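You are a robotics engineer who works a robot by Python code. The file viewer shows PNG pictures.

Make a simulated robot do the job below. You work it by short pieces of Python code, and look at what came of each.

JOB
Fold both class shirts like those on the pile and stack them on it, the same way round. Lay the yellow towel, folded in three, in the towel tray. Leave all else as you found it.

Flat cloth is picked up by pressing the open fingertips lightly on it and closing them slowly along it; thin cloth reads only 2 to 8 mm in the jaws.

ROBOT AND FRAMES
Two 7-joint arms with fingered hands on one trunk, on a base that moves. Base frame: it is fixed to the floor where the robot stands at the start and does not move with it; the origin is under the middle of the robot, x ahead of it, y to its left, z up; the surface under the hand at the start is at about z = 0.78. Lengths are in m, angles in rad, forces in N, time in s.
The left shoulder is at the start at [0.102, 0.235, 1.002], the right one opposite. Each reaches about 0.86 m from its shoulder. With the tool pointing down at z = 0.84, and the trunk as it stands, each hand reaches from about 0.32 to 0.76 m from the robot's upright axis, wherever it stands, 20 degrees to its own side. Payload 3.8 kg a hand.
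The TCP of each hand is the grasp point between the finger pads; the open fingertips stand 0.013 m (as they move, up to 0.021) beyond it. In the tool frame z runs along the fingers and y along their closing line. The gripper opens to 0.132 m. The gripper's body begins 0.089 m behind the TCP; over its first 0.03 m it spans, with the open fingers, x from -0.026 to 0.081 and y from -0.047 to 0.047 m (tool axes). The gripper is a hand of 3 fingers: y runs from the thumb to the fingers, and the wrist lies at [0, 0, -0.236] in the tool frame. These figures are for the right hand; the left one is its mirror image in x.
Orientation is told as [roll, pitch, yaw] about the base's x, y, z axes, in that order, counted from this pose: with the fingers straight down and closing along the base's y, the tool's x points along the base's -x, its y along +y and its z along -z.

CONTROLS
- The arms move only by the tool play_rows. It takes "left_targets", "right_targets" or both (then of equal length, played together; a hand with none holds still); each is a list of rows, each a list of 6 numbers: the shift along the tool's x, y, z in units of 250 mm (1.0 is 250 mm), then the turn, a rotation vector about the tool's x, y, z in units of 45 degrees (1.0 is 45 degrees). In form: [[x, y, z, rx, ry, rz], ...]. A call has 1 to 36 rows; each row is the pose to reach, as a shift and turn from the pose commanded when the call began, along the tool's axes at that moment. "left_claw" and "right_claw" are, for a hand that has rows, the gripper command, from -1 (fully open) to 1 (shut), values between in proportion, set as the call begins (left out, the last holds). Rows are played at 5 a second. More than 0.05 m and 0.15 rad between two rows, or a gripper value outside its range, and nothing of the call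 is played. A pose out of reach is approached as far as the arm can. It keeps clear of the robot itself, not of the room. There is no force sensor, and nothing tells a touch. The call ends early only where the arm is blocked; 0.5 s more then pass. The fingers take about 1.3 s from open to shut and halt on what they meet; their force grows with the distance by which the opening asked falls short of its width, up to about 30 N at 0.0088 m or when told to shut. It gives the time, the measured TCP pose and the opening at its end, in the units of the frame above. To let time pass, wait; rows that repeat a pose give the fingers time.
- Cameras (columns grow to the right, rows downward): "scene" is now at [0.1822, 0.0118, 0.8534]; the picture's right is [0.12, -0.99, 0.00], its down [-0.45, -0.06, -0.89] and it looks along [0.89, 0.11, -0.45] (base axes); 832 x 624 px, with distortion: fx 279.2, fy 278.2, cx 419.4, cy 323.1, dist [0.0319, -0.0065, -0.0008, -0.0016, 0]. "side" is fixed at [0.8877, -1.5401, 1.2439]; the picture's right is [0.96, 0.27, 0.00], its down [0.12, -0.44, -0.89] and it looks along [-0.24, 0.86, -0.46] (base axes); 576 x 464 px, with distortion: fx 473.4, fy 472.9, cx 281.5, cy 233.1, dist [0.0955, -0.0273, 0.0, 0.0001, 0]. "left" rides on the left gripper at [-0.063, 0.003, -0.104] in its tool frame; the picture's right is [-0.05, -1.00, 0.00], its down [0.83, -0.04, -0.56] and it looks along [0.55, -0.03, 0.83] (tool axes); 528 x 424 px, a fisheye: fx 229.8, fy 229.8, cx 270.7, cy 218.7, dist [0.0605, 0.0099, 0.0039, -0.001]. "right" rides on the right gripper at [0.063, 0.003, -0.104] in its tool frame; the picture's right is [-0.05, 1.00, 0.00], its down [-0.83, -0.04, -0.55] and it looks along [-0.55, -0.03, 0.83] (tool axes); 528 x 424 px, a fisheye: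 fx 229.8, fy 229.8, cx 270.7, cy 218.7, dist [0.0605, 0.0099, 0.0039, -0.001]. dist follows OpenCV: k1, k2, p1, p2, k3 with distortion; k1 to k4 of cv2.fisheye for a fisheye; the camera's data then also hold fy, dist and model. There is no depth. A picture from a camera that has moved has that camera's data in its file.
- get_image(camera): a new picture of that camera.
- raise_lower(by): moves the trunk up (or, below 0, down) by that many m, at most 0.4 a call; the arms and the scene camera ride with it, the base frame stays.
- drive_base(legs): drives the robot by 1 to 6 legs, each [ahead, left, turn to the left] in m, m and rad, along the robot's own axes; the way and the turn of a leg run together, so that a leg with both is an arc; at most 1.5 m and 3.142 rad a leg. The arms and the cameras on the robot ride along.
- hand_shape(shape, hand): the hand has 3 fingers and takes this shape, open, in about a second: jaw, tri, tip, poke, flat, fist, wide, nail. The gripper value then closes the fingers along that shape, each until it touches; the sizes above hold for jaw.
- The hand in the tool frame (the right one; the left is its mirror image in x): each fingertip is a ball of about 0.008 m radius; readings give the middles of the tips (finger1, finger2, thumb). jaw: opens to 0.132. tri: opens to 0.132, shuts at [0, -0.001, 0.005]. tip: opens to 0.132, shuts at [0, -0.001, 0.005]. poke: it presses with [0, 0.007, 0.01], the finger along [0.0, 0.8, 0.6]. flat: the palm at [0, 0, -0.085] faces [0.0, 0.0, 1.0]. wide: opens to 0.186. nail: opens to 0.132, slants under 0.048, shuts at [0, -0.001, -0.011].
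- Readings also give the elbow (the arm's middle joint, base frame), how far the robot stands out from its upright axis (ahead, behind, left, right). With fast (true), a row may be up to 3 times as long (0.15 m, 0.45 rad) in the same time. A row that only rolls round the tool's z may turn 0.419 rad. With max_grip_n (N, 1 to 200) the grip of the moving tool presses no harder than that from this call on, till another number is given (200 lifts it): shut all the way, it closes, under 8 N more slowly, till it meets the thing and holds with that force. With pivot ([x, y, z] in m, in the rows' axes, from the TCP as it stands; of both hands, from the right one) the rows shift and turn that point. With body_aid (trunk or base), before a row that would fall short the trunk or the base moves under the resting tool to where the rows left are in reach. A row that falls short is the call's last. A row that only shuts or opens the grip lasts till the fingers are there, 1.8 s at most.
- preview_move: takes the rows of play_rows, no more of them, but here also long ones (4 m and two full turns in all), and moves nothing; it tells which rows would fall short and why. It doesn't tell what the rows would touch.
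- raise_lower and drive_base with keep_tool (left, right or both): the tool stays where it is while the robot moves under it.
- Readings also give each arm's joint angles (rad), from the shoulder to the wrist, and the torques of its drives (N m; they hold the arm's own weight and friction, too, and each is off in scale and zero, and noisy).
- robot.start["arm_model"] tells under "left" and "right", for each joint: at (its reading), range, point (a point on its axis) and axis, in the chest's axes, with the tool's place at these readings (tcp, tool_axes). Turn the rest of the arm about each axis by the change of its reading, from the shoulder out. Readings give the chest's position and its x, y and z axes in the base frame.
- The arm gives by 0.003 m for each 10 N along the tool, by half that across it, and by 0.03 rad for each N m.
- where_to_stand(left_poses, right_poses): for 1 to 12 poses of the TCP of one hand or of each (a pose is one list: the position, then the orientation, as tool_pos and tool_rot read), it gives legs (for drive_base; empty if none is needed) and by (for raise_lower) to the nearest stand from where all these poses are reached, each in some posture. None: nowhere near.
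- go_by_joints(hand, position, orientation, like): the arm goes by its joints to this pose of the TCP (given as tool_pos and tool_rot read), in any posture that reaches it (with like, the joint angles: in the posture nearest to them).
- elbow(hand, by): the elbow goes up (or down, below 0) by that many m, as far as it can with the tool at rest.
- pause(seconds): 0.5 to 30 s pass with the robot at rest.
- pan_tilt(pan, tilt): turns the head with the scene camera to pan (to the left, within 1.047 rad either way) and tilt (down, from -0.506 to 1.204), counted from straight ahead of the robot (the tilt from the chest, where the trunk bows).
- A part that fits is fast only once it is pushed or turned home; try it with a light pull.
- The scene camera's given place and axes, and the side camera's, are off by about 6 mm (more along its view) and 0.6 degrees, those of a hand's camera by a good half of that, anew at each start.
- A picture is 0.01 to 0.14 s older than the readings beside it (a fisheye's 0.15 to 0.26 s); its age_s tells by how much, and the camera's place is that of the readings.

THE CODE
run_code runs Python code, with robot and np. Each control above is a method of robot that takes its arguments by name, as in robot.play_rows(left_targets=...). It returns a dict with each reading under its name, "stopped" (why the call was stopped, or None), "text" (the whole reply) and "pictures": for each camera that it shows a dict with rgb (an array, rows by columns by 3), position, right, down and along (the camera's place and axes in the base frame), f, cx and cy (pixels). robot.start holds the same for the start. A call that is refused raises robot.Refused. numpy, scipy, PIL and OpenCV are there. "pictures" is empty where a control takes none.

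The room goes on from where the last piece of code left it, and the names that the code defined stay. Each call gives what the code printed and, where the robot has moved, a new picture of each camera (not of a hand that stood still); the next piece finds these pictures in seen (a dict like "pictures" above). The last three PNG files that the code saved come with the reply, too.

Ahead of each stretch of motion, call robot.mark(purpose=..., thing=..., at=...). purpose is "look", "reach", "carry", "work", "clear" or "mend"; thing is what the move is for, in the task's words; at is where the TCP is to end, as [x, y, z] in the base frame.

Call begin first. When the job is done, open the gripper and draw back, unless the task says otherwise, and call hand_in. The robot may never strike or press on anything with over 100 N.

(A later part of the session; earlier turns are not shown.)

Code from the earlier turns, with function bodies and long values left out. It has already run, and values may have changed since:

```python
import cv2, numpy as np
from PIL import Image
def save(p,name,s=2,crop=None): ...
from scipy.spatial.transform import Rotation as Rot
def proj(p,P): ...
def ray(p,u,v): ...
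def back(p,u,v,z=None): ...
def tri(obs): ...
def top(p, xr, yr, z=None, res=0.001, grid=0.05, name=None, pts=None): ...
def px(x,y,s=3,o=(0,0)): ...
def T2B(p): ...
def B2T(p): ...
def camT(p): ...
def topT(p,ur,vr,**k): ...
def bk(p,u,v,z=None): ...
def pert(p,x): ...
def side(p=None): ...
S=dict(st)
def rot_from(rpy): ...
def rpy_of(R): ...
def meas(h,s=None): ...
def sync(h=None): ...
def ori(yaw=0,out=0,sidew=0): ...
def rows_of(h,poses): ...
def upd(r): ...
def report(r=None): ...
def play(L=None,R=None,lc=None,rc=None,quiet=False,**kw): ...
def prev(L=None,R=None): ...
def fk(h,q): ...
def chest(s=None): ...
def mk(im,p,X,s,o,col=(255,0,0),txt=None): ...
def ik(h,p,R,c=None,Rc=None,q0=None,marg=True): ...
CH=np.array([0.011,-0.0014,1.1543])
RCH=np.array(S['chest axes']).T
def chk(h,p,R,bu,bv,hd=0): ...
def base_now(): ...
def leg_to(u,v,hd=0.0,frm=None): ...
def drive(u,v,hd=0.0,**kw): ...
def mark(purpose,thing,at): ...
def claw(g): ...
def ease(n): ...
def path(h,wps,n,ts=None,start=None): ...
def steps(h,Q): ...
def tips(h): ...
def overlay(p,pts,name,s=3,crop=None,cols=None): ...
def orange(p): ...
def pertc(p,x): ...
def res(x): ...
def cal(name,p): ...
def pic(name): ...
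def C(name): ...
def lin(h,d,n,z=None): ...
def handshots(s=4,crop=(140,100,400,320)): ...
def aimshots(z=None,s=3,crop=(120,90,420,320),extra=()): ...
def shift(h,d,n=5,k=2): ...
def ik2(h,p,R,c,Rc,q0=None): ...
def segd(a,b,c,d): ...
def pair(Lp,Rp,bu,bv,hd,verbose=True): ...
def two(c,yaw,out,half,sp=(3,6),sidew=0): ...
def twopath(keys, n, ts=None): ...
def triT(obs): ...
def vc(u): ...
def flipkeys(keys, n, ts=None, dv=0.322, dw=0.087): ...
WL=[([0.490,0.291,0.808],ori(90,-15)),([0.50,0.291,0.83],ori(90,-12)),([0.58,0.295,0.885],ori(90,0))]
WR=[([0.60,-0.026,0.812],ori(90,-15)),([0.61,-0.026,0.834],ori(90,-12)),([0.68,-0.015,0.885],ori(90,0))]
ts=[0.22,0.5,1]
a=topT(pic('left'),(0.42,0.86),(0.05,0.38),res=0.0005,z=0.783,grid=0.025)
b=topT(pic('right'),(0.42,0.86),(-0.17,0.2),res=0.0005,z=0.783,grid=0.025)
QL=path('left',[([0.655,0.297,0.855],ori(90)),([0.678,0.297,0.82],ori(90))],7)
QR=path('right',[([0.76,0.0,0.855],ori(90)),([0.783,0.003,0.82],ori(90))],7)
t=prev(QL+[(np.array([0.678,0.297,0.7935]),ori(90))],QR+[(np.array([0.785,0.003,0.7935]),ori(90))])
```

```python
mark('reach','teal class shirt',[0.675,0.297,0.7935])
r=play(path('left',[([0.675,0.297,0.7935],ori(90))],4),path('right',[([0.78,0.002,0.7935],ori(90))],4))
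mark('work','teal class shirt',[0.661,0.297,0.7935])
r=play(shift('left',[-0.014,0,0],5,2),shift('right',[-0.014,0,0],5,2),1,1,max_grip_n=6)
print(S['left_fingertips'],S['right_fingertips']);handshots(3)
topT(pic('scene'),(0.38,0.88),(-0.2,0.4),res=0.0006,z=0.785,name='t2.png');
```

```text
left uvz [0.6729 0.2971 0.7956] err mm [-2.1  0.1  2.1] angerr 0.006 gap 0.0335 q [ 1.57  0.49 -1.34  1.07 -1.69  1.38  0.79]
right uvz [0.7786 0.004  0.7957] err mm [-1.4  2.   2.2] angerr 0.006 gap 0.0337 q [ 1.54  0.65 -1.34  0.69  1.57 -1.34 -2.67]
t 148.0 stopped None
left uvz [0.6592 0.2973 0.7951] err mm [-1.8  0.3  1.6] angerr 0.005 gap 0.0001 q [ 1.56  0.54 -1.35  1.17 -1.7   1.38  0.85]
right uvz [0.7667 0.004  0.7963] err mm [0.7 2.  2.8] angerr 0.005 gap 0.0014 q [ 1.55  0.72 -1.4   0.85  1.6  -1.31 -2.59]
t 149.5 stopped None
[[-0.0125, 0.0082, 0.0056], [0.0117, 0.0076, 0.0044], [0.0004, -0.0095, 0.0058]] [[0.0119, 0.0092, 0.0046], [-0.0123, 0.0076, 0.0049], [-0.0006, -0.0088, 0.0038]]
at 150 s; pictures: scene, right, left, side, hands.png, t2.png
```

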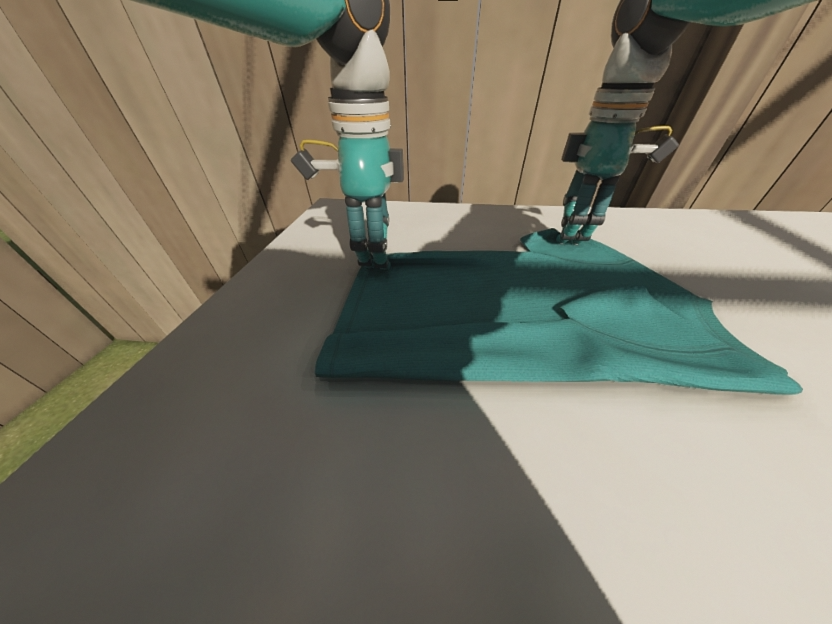

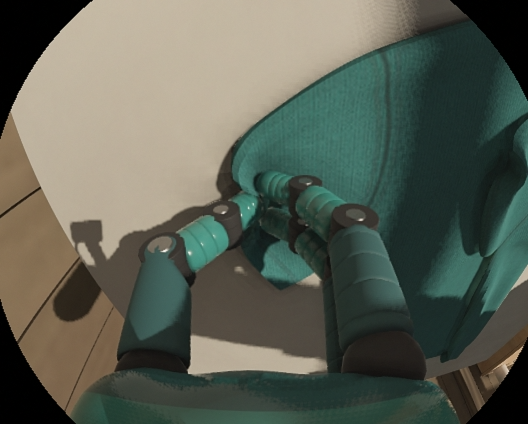

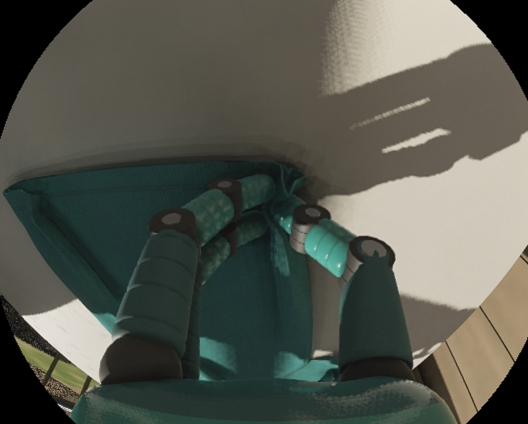

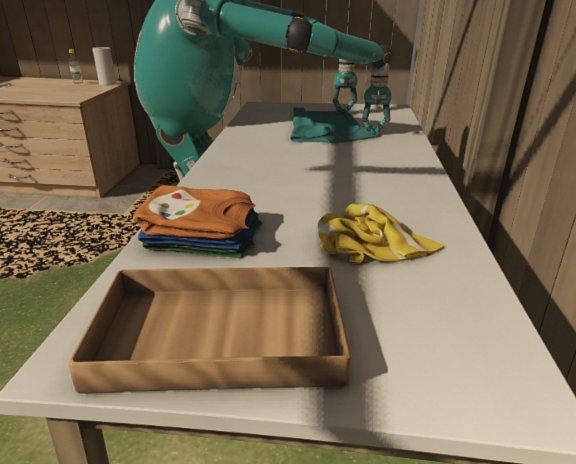

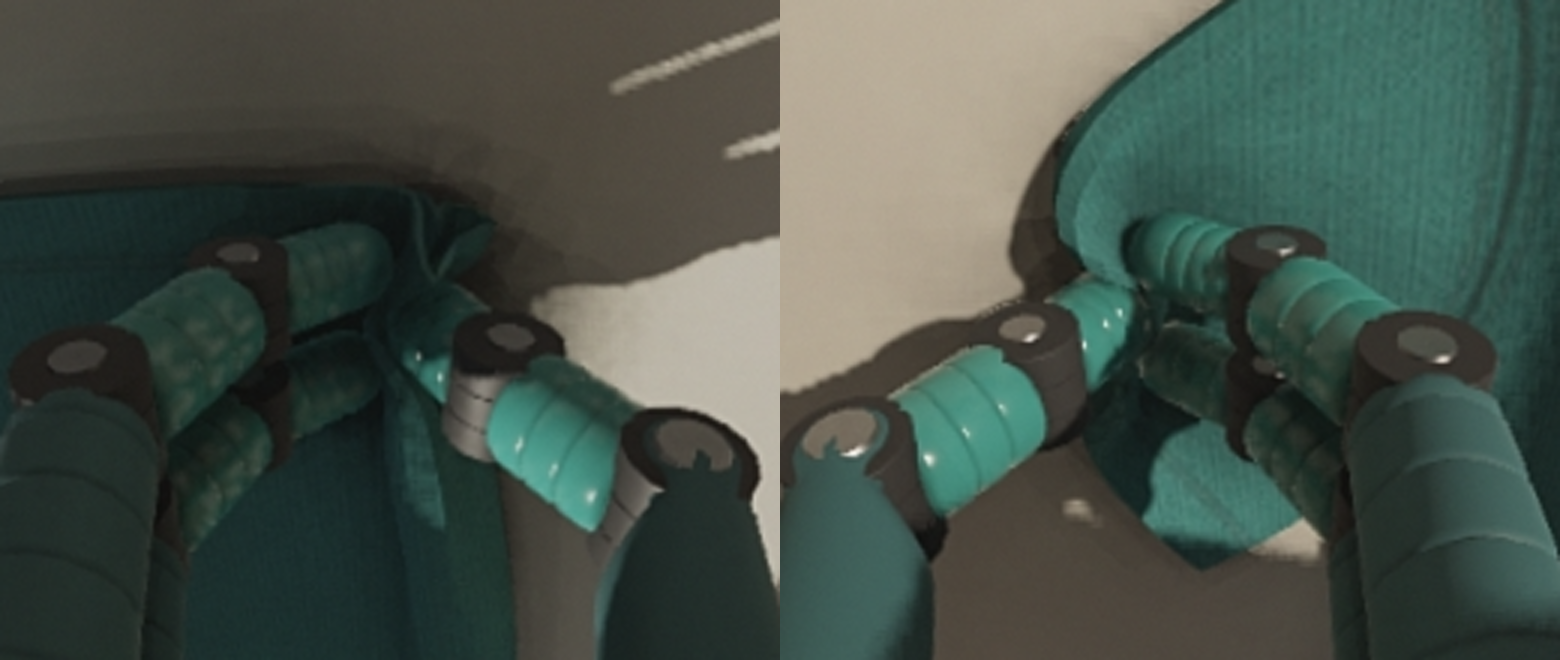

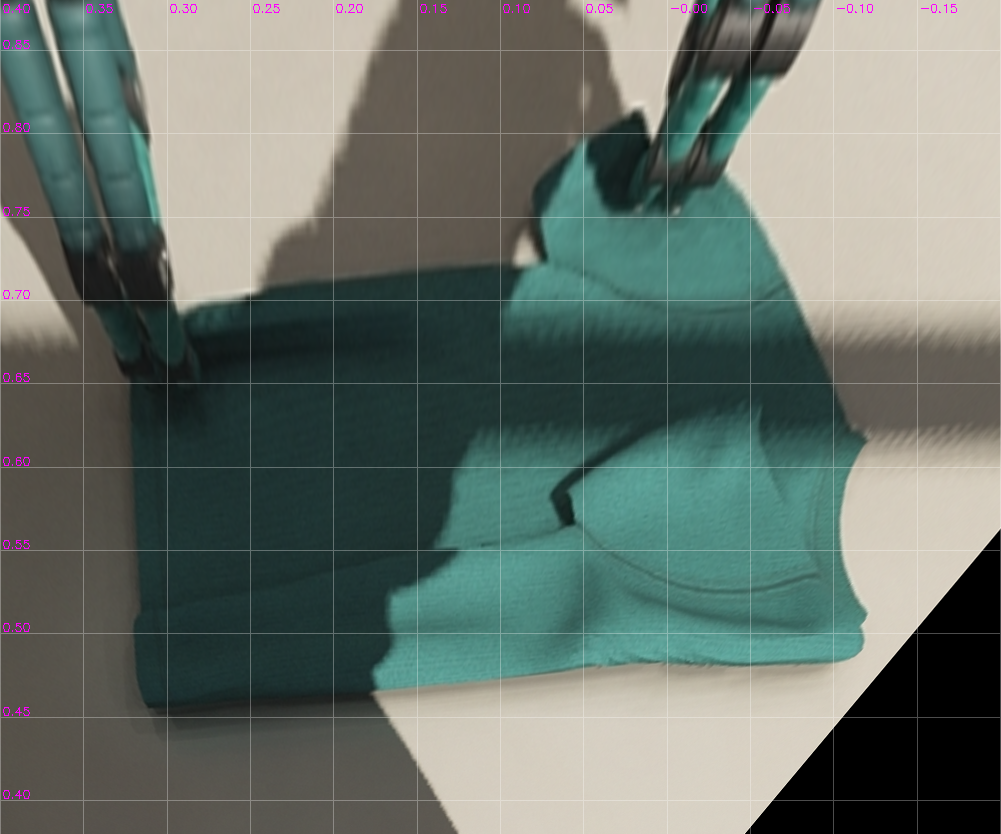

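```python
WR=[([0.758,0.002,0.835],ori(90,0)),([0.708,-0.001,0.885],ori(90,4)),([0.645,-0.004,0.90],ori(90,9)),([0.575,-0.008,0.872],ori(90,13)),([0.524,-0.011,0.82],ori(90,15))]
WL=[([0.658,0.297,0.812],ori(90,0)),([0.645,0.296,0.829],ori(90,6)),([0.625,0.295,0.834],ori(90,14)),([0.602,0.294,0.824],ori(90,23)),([0.578,0.293,0.809],ori(90,30))]
ts=[0.17,0.37,0.57,0.79,1]
QL=path('left',WL,18,ts);QR=path('right',WR,18,ts)
t=prev(QL,QR);print(t)
if t.startswith('every'):
    mark('work','teal class shirt',QL[-1][0])
    r=play(QL,QR,1,1,max_grip_n=15)
    a=topT(pic('left'),(0.4,0.72),(0.05,0.38),res=0.0005,z=0.79,grid=0.025)
    b=topT(pic('right'),(0.4,0.72),(-0.17,0.2),res=0.0005,z=0.79,grid=0.025)
    Image.fromarray(np.hstack([a,b])).save('t1.png')
```

```text
every row is in reach
left fingertips at the last pose, as now bent (base frame): [[0.518, 0.394, 0.801], [0.521, 0.37, 0.8], [0.533, 0.384, 0.808]]
right fingertips at the last pose, as now bent (base frame): [[0.517, 0.062, 0.814], [0.514, 0.086, 0.814], [0.528, 0.076, 0.818]]
left uvz [0.5796 0.2933 0.8075] err mm [ 1.6  0.3 -1.5] angerr 0.004 gap 0.0001 q [ 1.46  0.79 -1.49  2.04 -2.45  1.34  1.62]
right uvz [ 0.5231 -0.0071  0.8209] err mm [-0.9  3.9  0.9] angerr 0.003 gap 0.0 q [ 1.39  1.31 -1.47  2.35  0.99 -1.25 -1.54]
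t 154.4 stopped None
at 155 s; pictures: scene, right, left, side, t1.png
```

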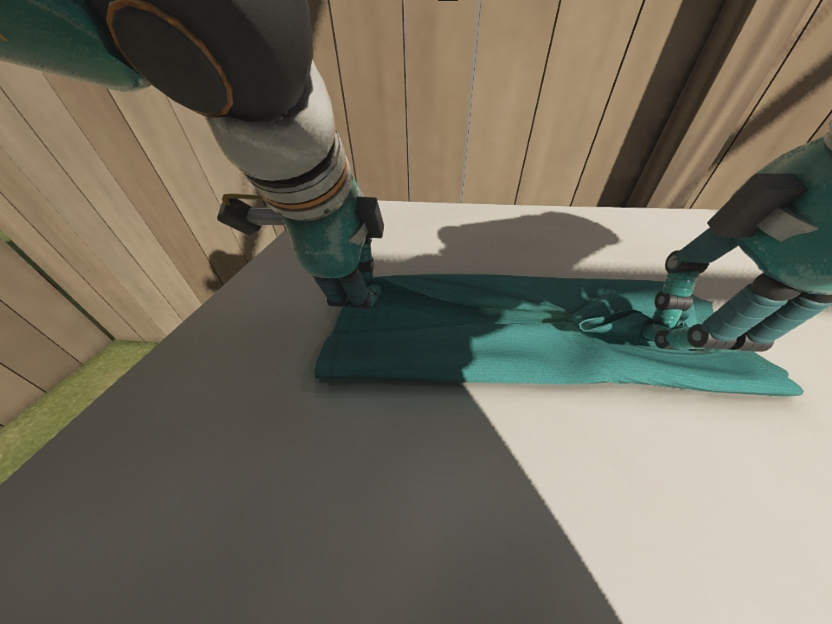

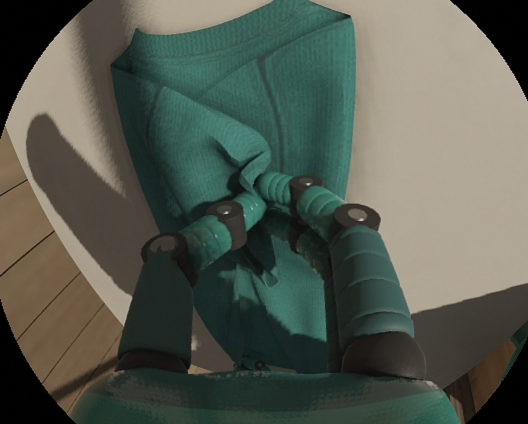

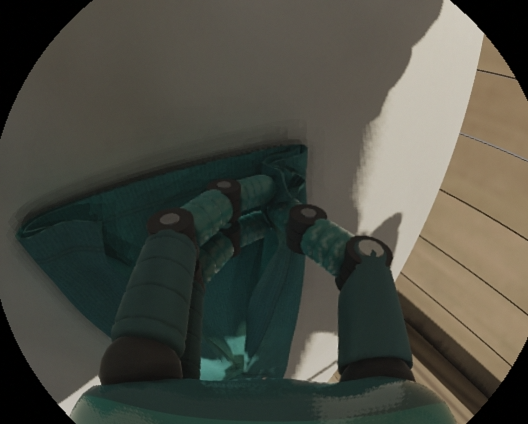

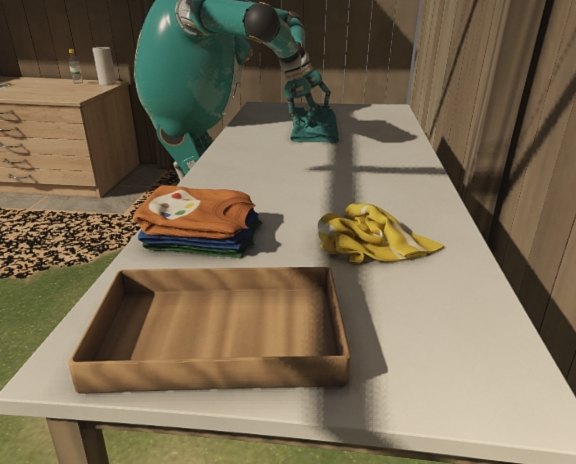

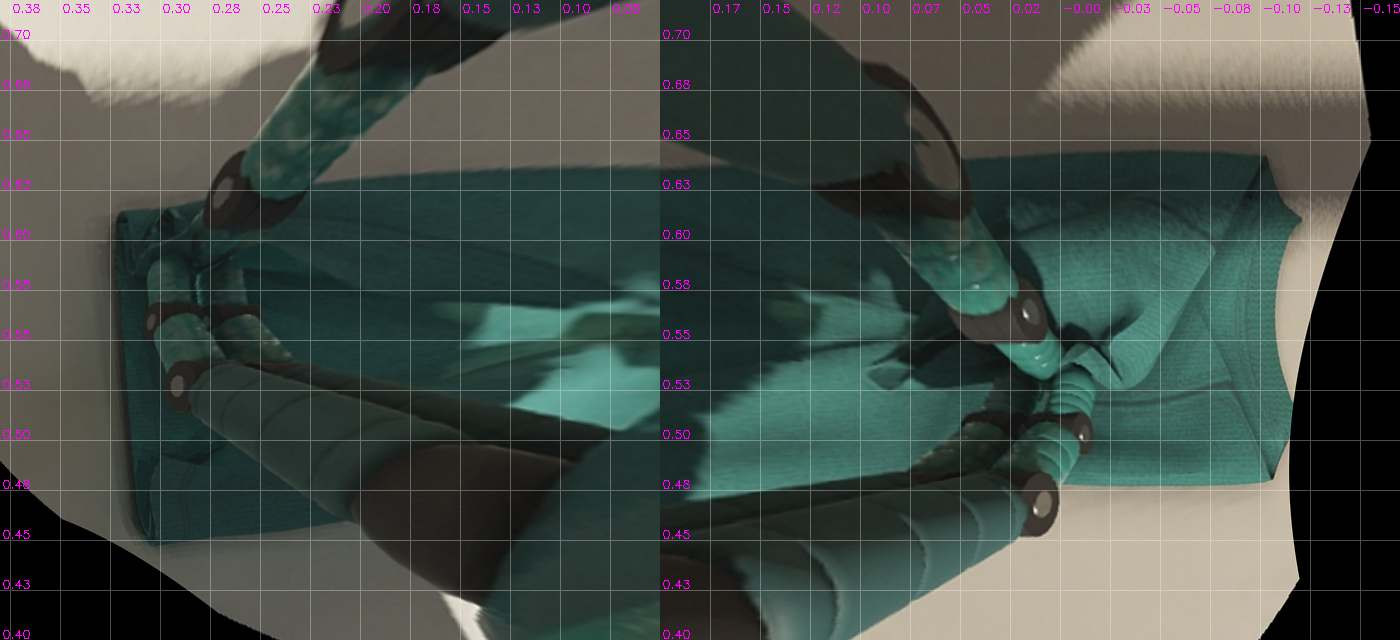

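```python
WR=[([0.526,-0.011,0.827],ori(90,17)),([0.517,-0.011,0.847],ori(90,13)),([0.535,0.01,0.895],ori(90,3))]
WL=[([0.579,0.293,0.817],ori(90,30)),([0.566,0.293,0.837],ori(90,22)),([0.535,0.293,0.89],ori(90,5))]
ts=[0.25,0.55,1]
QL=path('left',WL,9,ts);QR=path('right',WR,9,ts)
t=prev(QL,QR);print(t)
if t.startswith('every'):
    mark('clear','teal class shirt',QL[-1][0])
    r=play(QL,QR,claw(0.035),claw(0.035))
    a=topT(pic('left'),(0.4,0.72),(0.05,0.38),res=0.0005,z=0.79,grid=0.025)
    b=topT(pic('right'),(0.4,0.72),(-0.17,0.2),res=0.0005,z=0.79,grid=0.025)
    Image.fromarray(np.hstack([a,b])).save('t1.png')
    save(pic('scene'),'a.png',3,(290,240,830,430))
```

```text
every row is in reach
left fingertips at the last pose, as now bent (base frame): [[0.474, 0.386, 0.884], [0.478, 0.363, 0.884], [0.489, 0.377, 0.886]]
right fingertips at the last pose, as now bent (base frame): [[0.524, 0.084, 0.889], [0.52, 0.108, 0.89], [0.533, 0.098, 0.892]]
left uvz [0.5344 0.2936 0.8891] err mm [-0.6  0.6 -0.9] angerr 0.004 gap 0.036 q [ 1.64  0.85 -1.32  1.97 -1.72  1.47  1.36]
right uvz [0.534  0.0127 0.8959] err mm [-1.   2.7  0.9] angerr 0.006 gap 0.0335 q [ 1.61  1.3  -1.38  2.19  1.51 -1.36 -1.76]
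t 156.7 stopped None
at 157 s; pictures: scene, right, left, side, t1.png, a.png
```

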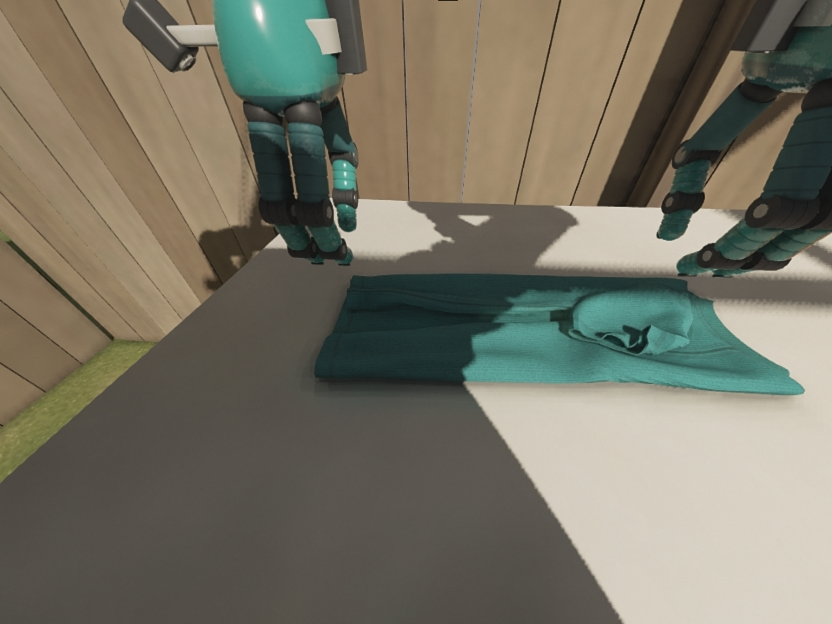

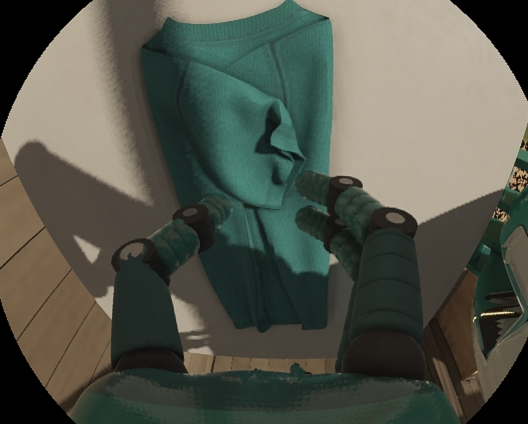

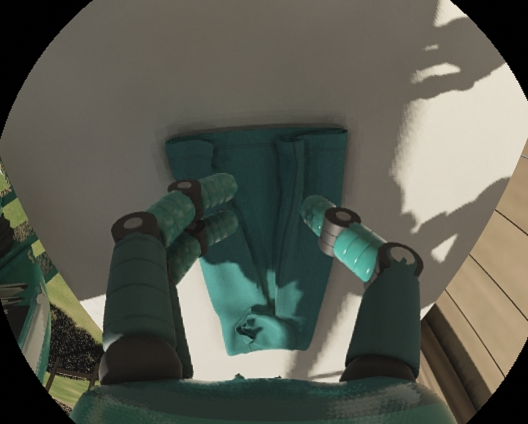

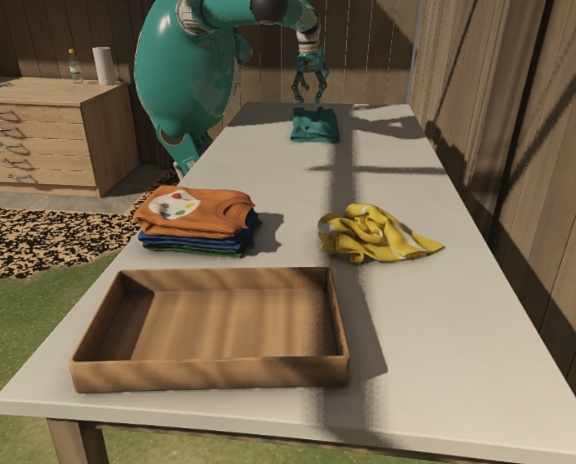

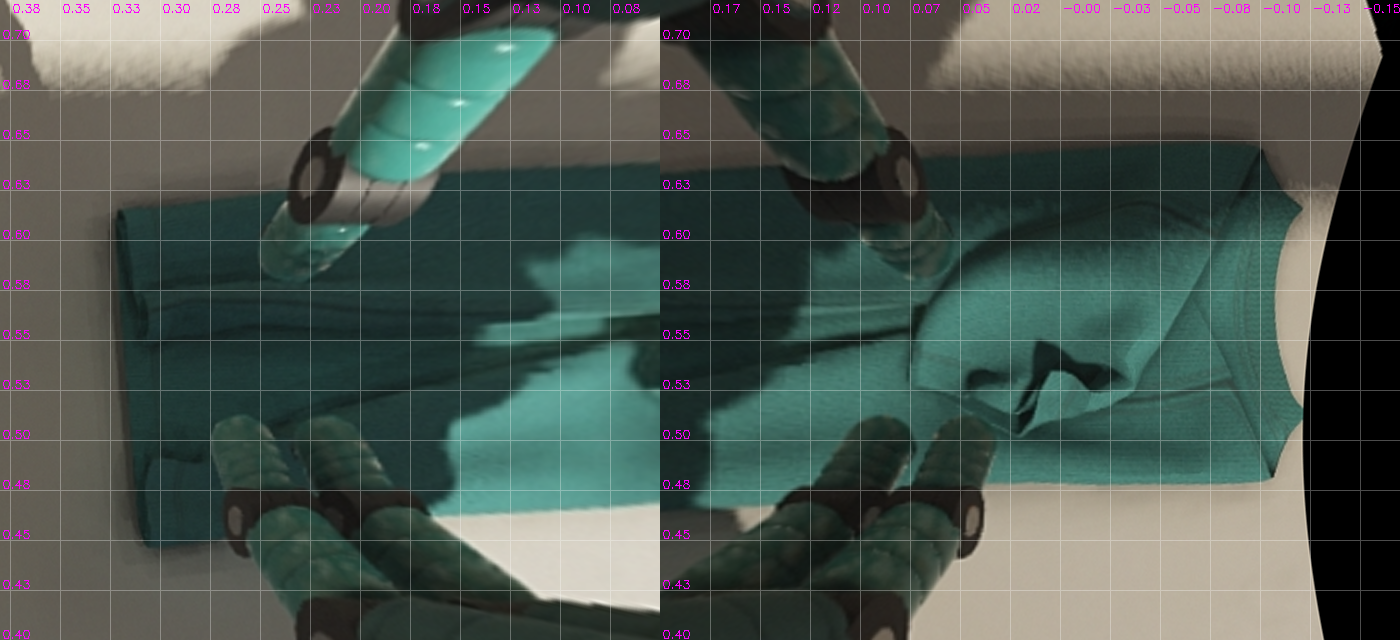

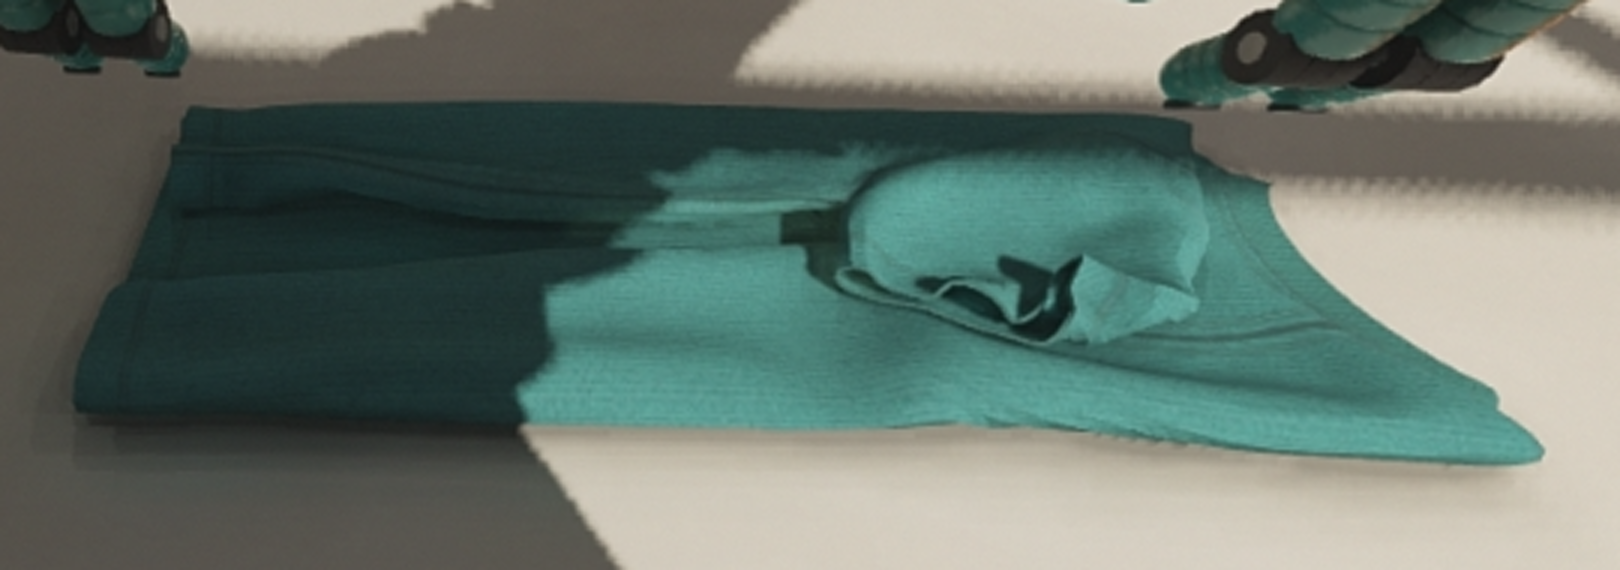

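```python
def pair2(Lp,Rp,bu,bv,hd,ql=2.6,qr=0):
    Z=Rot.from_euler('z',np.radians(hd)).as_matrix();c=np.array([bu,bv,0])+Z@CH;Rc=Z@RCH
    l=ik2('left',*Lp,c,Rc,[1.45,0.9,-1.2,1.7,-1.6,1.5,ql]);r=ik2('right',*Rp,c,Rc,[1.45,0.9,-1.2,1.7,1.4,-1.5,qr])
    print('   ep %.3f %.3f'%(l['ep'],r['ep']),'L',l['q'].round(2),'R',r['q'].round(2))
print('hem')
for b in((0.1164,0.1764,6.1),):
    for y in(184,170,160): pair2(([0.472,0.285,0.797],ori(y,7)),([0.593,0.294,0.797],ori(4,-5)),*b)
print('end and fold')
for b in((0.12,0.03,6),(0.11,0.0,15),(0.11,-0.05,25)):
    print(b)
    pair2(([0.50,-0.08,0.826],ori(175,3,20)),([0.62,-0.071,0.826],ori(4,-5,20)),*b)
    pair2(([0.49,0.085,0.80],ori(175,6,-10)),([0.61,0.094,0.80],ori(4,-5,-10)),*b)
```

```text
hem
   ep 0.000 0.000 L [ 1.03  0.64 -0.98  2.13 -2.24  1.8   2.99] R [ 1.63  0.27 -1.38  1.11  1.51 -1.41 -0.37]
   ep 0.000 0.000 L [ 1.29  0.76 -1.27  2.14 -2.1   1.56  2.92] R [ 1.63  0.27 -1.38  1.11  1.51 -1.41 -0.37]
   ep 0.000 0.000 L [ 1.34  0.77 -1.32  2.14 -2.08  1.51  2.76] R [ 1.63  0.27 -1.38  1.11  1.51 -1.41 -0.37]
end and fold
(0.12, 0.03, 6)
   ep 0.000 0.000 L [ 1.89 -0.12 -1.58  1.11 -1.59  1.62  2.98] R [ 1.22  1.02 -1.03  1.67  1.6  -1.26 -0.72]
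   ep 0.000 0.000 L [ 1.25  0.69 -1.19  2.06 -2.08  1.45  2.95] R [ 1.74  0.3  -1.58  1.09  1.64 -1.45 -0.39]
(0.11, 0.0, 15)
   ep 0.000 0.000 L [ 1.88 -0.21 -1.54  1.04 -1.67  1.64  2.85] R [ 1.27  1.21 -1.2   1.78  1.68 -1.07 -0.63]
   ep 0.000 0.000 L [ 1.5   0.66 -1.43  1.93 -1.93  1.22  2.85] R [ 1.68  0.44 -1.52  1.16  1.6  -1.47 -0.31]
(0.11, -0.05, 25)
   ep 0.000 0.000 L [ 1.93 -0.23 -1.59  1.08 -1.65  1.58  2.76] R [ 1.16  1.34 -1.13  1.9   1.63 -1.01 -0.46]
   ep 0.000 0.000 L [ 1.46  0.58 -1.35  1.81 -1.89  1.27  2.6 ] R [ 1.59  0.54 -1.41  1.21  1.54 -1.52 -0.2 ]
at 157 s; pictures: none, as the robot has not moved
```

```python
QL=path('left',[([0.485,0.286,0.865],ori(135,5)),([0.474,0.282,0.828],ori(165,7))],16,[0.55,1])
QR=path('right',[([0.59,0.16,0.885],ori(38,-2)),([0.595,0.289,0.828],ori(4,-5))],16,[0.55,1])
print(steps('left',QL),steps('right',QR));t=prev(QL+[(np.array([0.474,0.282,0.797]),ori(165,7))],QR+[(np.array([0.595,0.289,0.797]),ori(4,-5))]);print(t)
if t.startswith('every'):
    mark('reach','teal class shirt',QL[-1][0])
    r=play(QL,QR,claw(0.035),claw(0.035));aimshots(0.788)
```

```text
(np.float64(0.008), 0.118) (np.float64(0.0235), 0.137)
every row is in reach
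left fingertips at the last pose, as now bent (base frame): [[0.408, 0.33, 0.789], [0.432, 0.329, 0.792], [0.425, 0.382, 0.793]]
right fingertips at the last pose, as now bent (base frame): [[0.522, 0.403, 0.794], [0.545, 0.41, 0.79], [0.546, 0.355, 0.792]]
left uvz [0.4716 0.282  0.8264] err mm [-2.4 -0.  -1.6] angerr 0.004 gap 0.036 q [ 1.44  0.79 -1.33  2.15 -1.98  1.51  2.87]
right uvz [0.594  0.2926 0.8273] err mm [-1.   3.6 -0.7] angerr 0.008 gap 0.0335 q [ 1.7   0.32 -1.4   1.14  1.58 -1.43 -0.37]
t 160.4 stopped None
at 160 s; pictures: scene, right, left, side, hands.png
```

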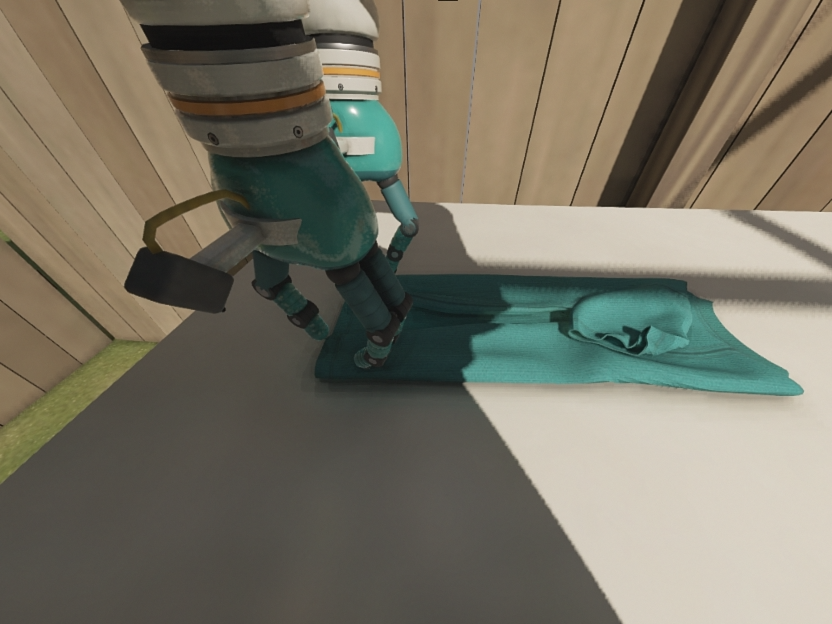

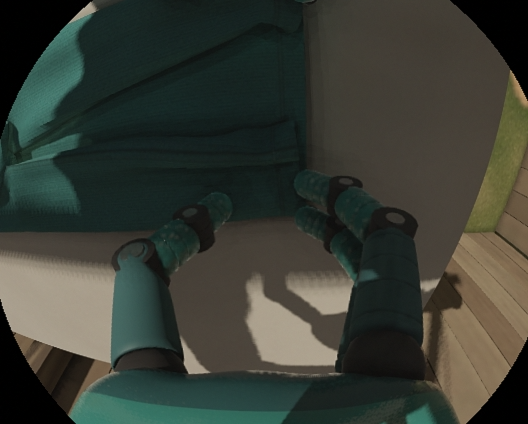

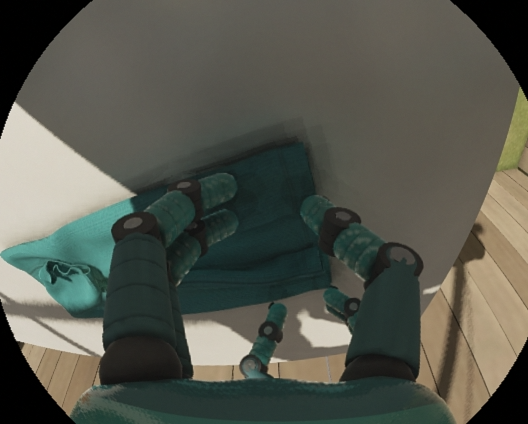

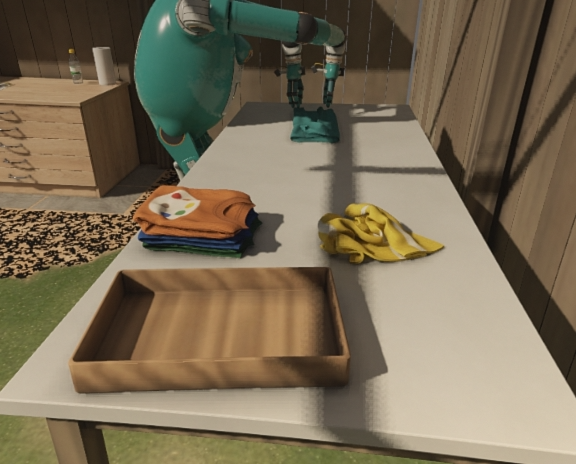

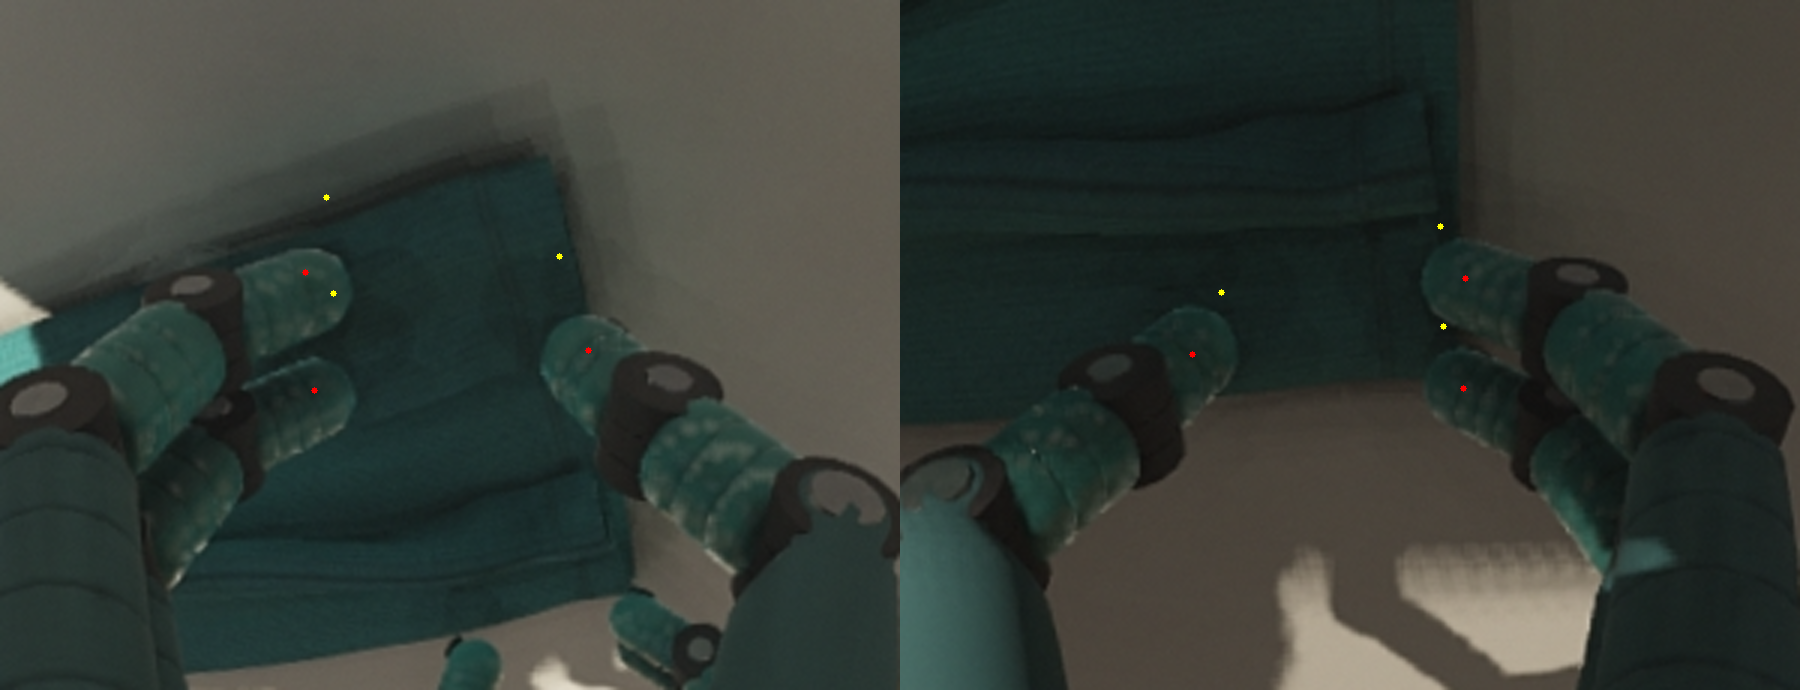

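```python
QL=path('left',[([0.481,0.282,0.7965],ori(165,7))],4);QR=path('right',[([0.599,0.289,0.7965],ori(4,-5))],4)
t=prev(QL,QR);print(t)
if t.startswith('every'):
    mark('reach','teal class shirt',QL[-1][0])
    r=play(QL,QR)
    mark('work','teal class shirt',[0.48,0.269,0.7965])
    r=play(shift('left',[-0.002,-0.013,0],5,2),shift('right',[0.001,-0.013,0],5,2),1,1,max_grip_n=7)
    print(S['left_fingertips'],S['right_fingertips']);handshots(3)
```

```text
every row is in reach
left fingertips at the last pose, as now bent (base frame): [[0.415, 0.331, 0.788], [0.439, 0.33, 0.791], [0.432, 0.383, 0.793]]
right fingertips at the last pose, as now bent (base frame): [[0.526, 0.404, 0.793], [0.549, 0.41, 0.79], [0.549, 0.356, 0.792]]
left uvz [0.4793 0.2827 0.7975] err mm [-1.7  0.7  1. ] angerr 0.005 gap 0.0361 q [ 1.4   0.77 -1.36  2.09 -2.04  1.46  2.84]
right uvz [0.5966 0.2912 0.7982] err mm [-2.4  2.2  1.7] angerr 0.006 gap 0.0339 q [ 1.67  0.29 -1.44  1.08  1.57 -1.38 -0.4 ]
t 161.7 stopped None
left uvz [0.4793 0.2686 0.7984] err mm [ 0.3 -0.4  1.9] angerr 0.005 gap 0.0036 q [ 1.41  0.72 -1.36  2.08 -2.05  1.48  2.86]
right uvz [0.6006 0.2771 0.7998] err mm [0.6 1.1 3.3] angerr 0.006 gap 0.0 q [ 1.66  0.33 -1.43  1.13  1.57 -1.38 -0.4 ]
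t 163.2 stopped None
[[-0.012, 0.0098, 0.0062], [0.0114, 0.01, 0.0048], [-0.0002, -0.0134, 0.0052]] [[0.0118, 0.009, 0.0065], [-0.0118, 0.0121, 0.0058], [0.0003, -0.01, 0.0061]]
at 164 s; pictures: scene, right, left, side, hands.png
```

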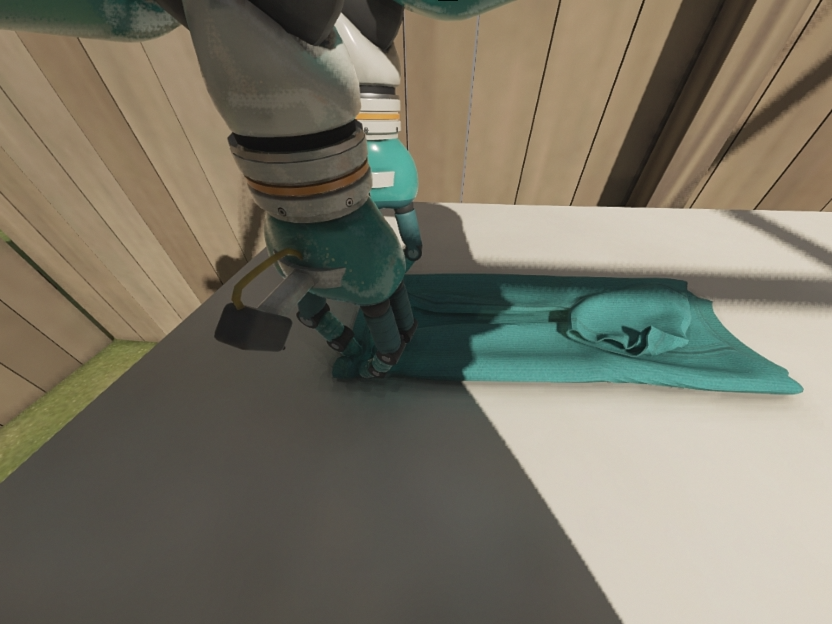

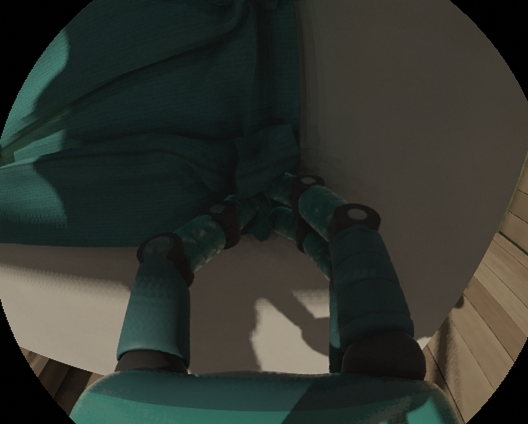

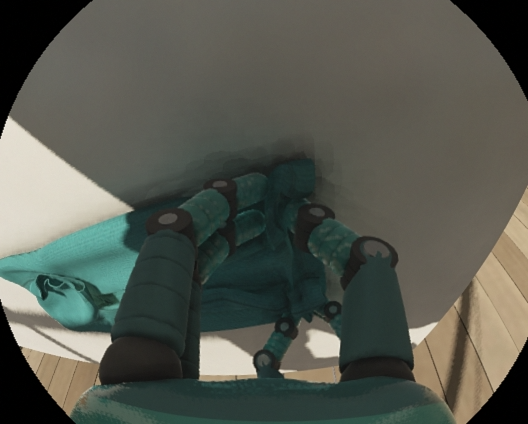

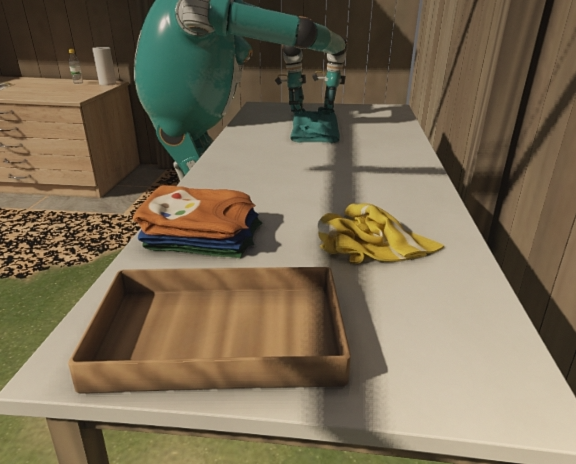

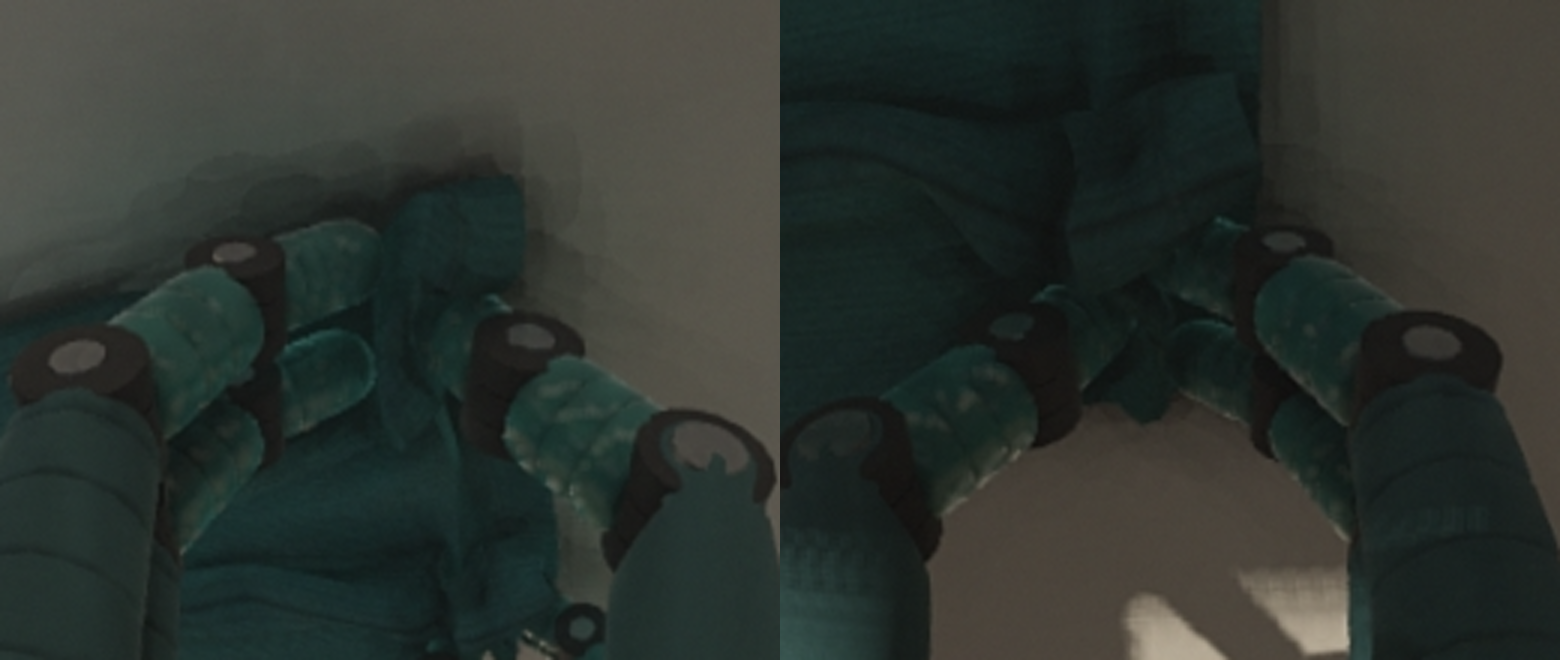

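```python
WL=[([0.481,0.259,0.84],ori(165,7)),([0.486,0.225,0.90],ori(164,6,2)),([0.494,0.170,0.94],ori(162,5,5))]
WR=[([0.602,0.266,0.84],ori(4,-5)),([0.608,0.229,0.90],ori(2,-5,2)),([0.616,0.170,0.94],ori(0,-6,5))]
QL=path('left',WL,9);QR=path('right',WR,9)
t=prev(QL,QR);print(t)
if t.startswith('every'):
    mark('work','teal class shirt',QL[-1][0])
    r=play(QL,QR,1,1,max_grip_n=15)
    save(pic('scene'),'a.png',2,(250,80,832,430))
```

```text
every row is in reach
left fingertips at the last pose, as now bent (base frame): [[0.448, 0.244, 0.931], [0.471, 0.239, 0.933], [0.462, 0.262, 0.936]]
right fingertips at the last pose, as now bent (base frame): [[0.566, 0.273, 0.935], [0.59, 0.28, 0.934], [0.581, 0.258, 0.933]]
left uvz [0.4948 0.1708 0.9397] err mm [ 0.8  0.8 -0.3] angerr 0.006 gap 0.0 q [ 1.76  0.44 -1.2   1.83 -1.69  1.74  2.88]
right uvz [0.613  0.1725 0.9393] err mm [-3.   2.5 -0.7] angerr 0.006 gap 0.0 q [ 1.74  0.78 -1.27  1.52  1.73 -1.52 -0.35]
t 165.9 stopped None
at 166 s; pictures: scene, right, left, side, a.png
```

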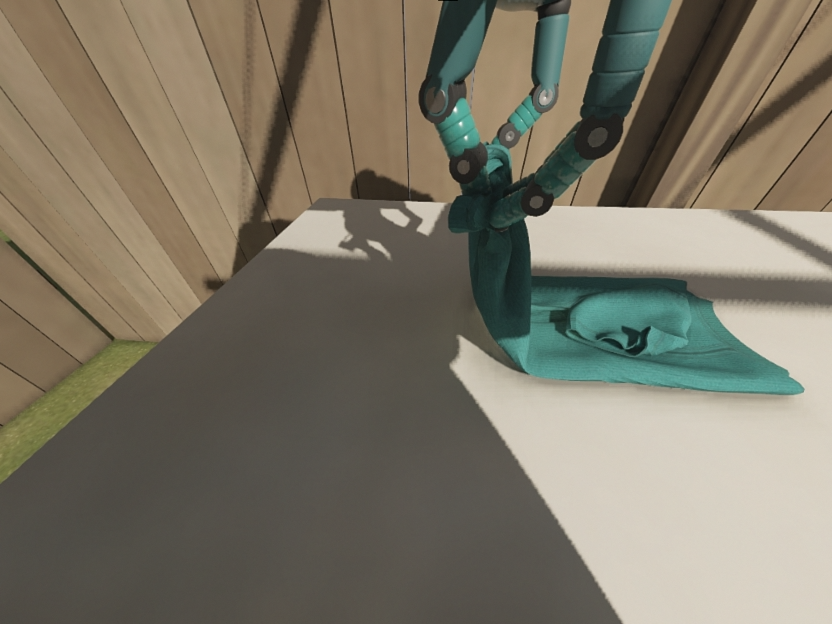

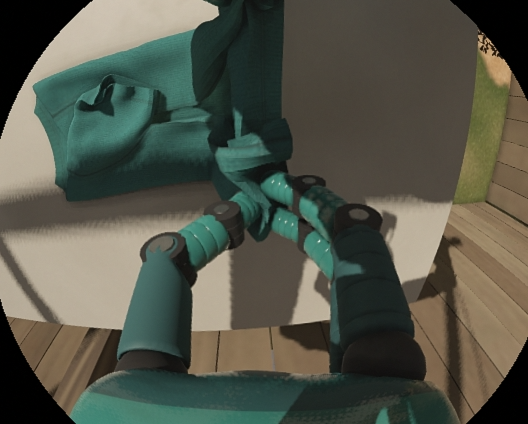

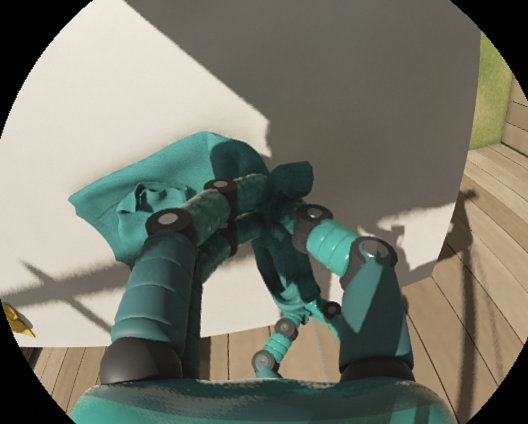

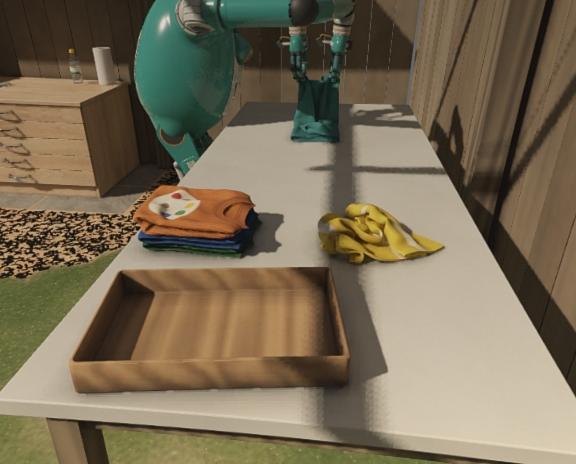

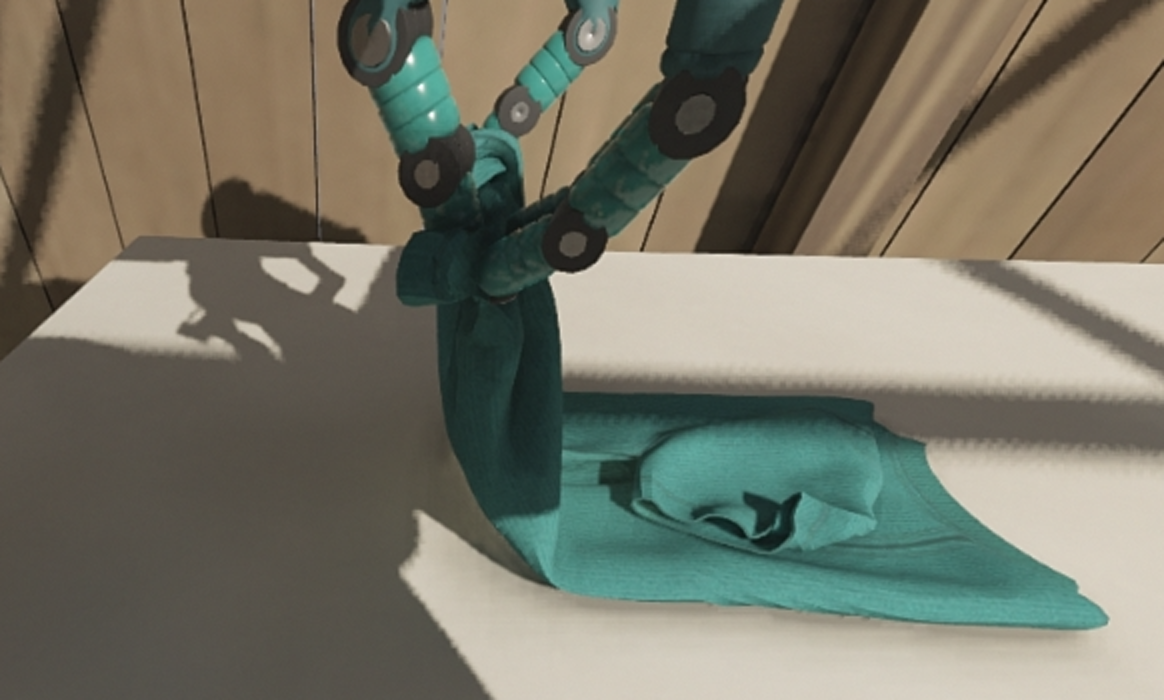

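```python
def bright(im,g=0.6): return (255*(im/255.)**g).astype(np.uint8)
save(bright(seen['side']['rgb']),'a.png',9,(275,55,360,150))
save(bright(seen['right']['rgb']),'b.png',5,(120,0,340,240))
save(bright(seen['left']['rgb']),'c.png',5,(150,110,370,340))
```

```text
at 166 s; pictures: a.png, b.png, c.png
```

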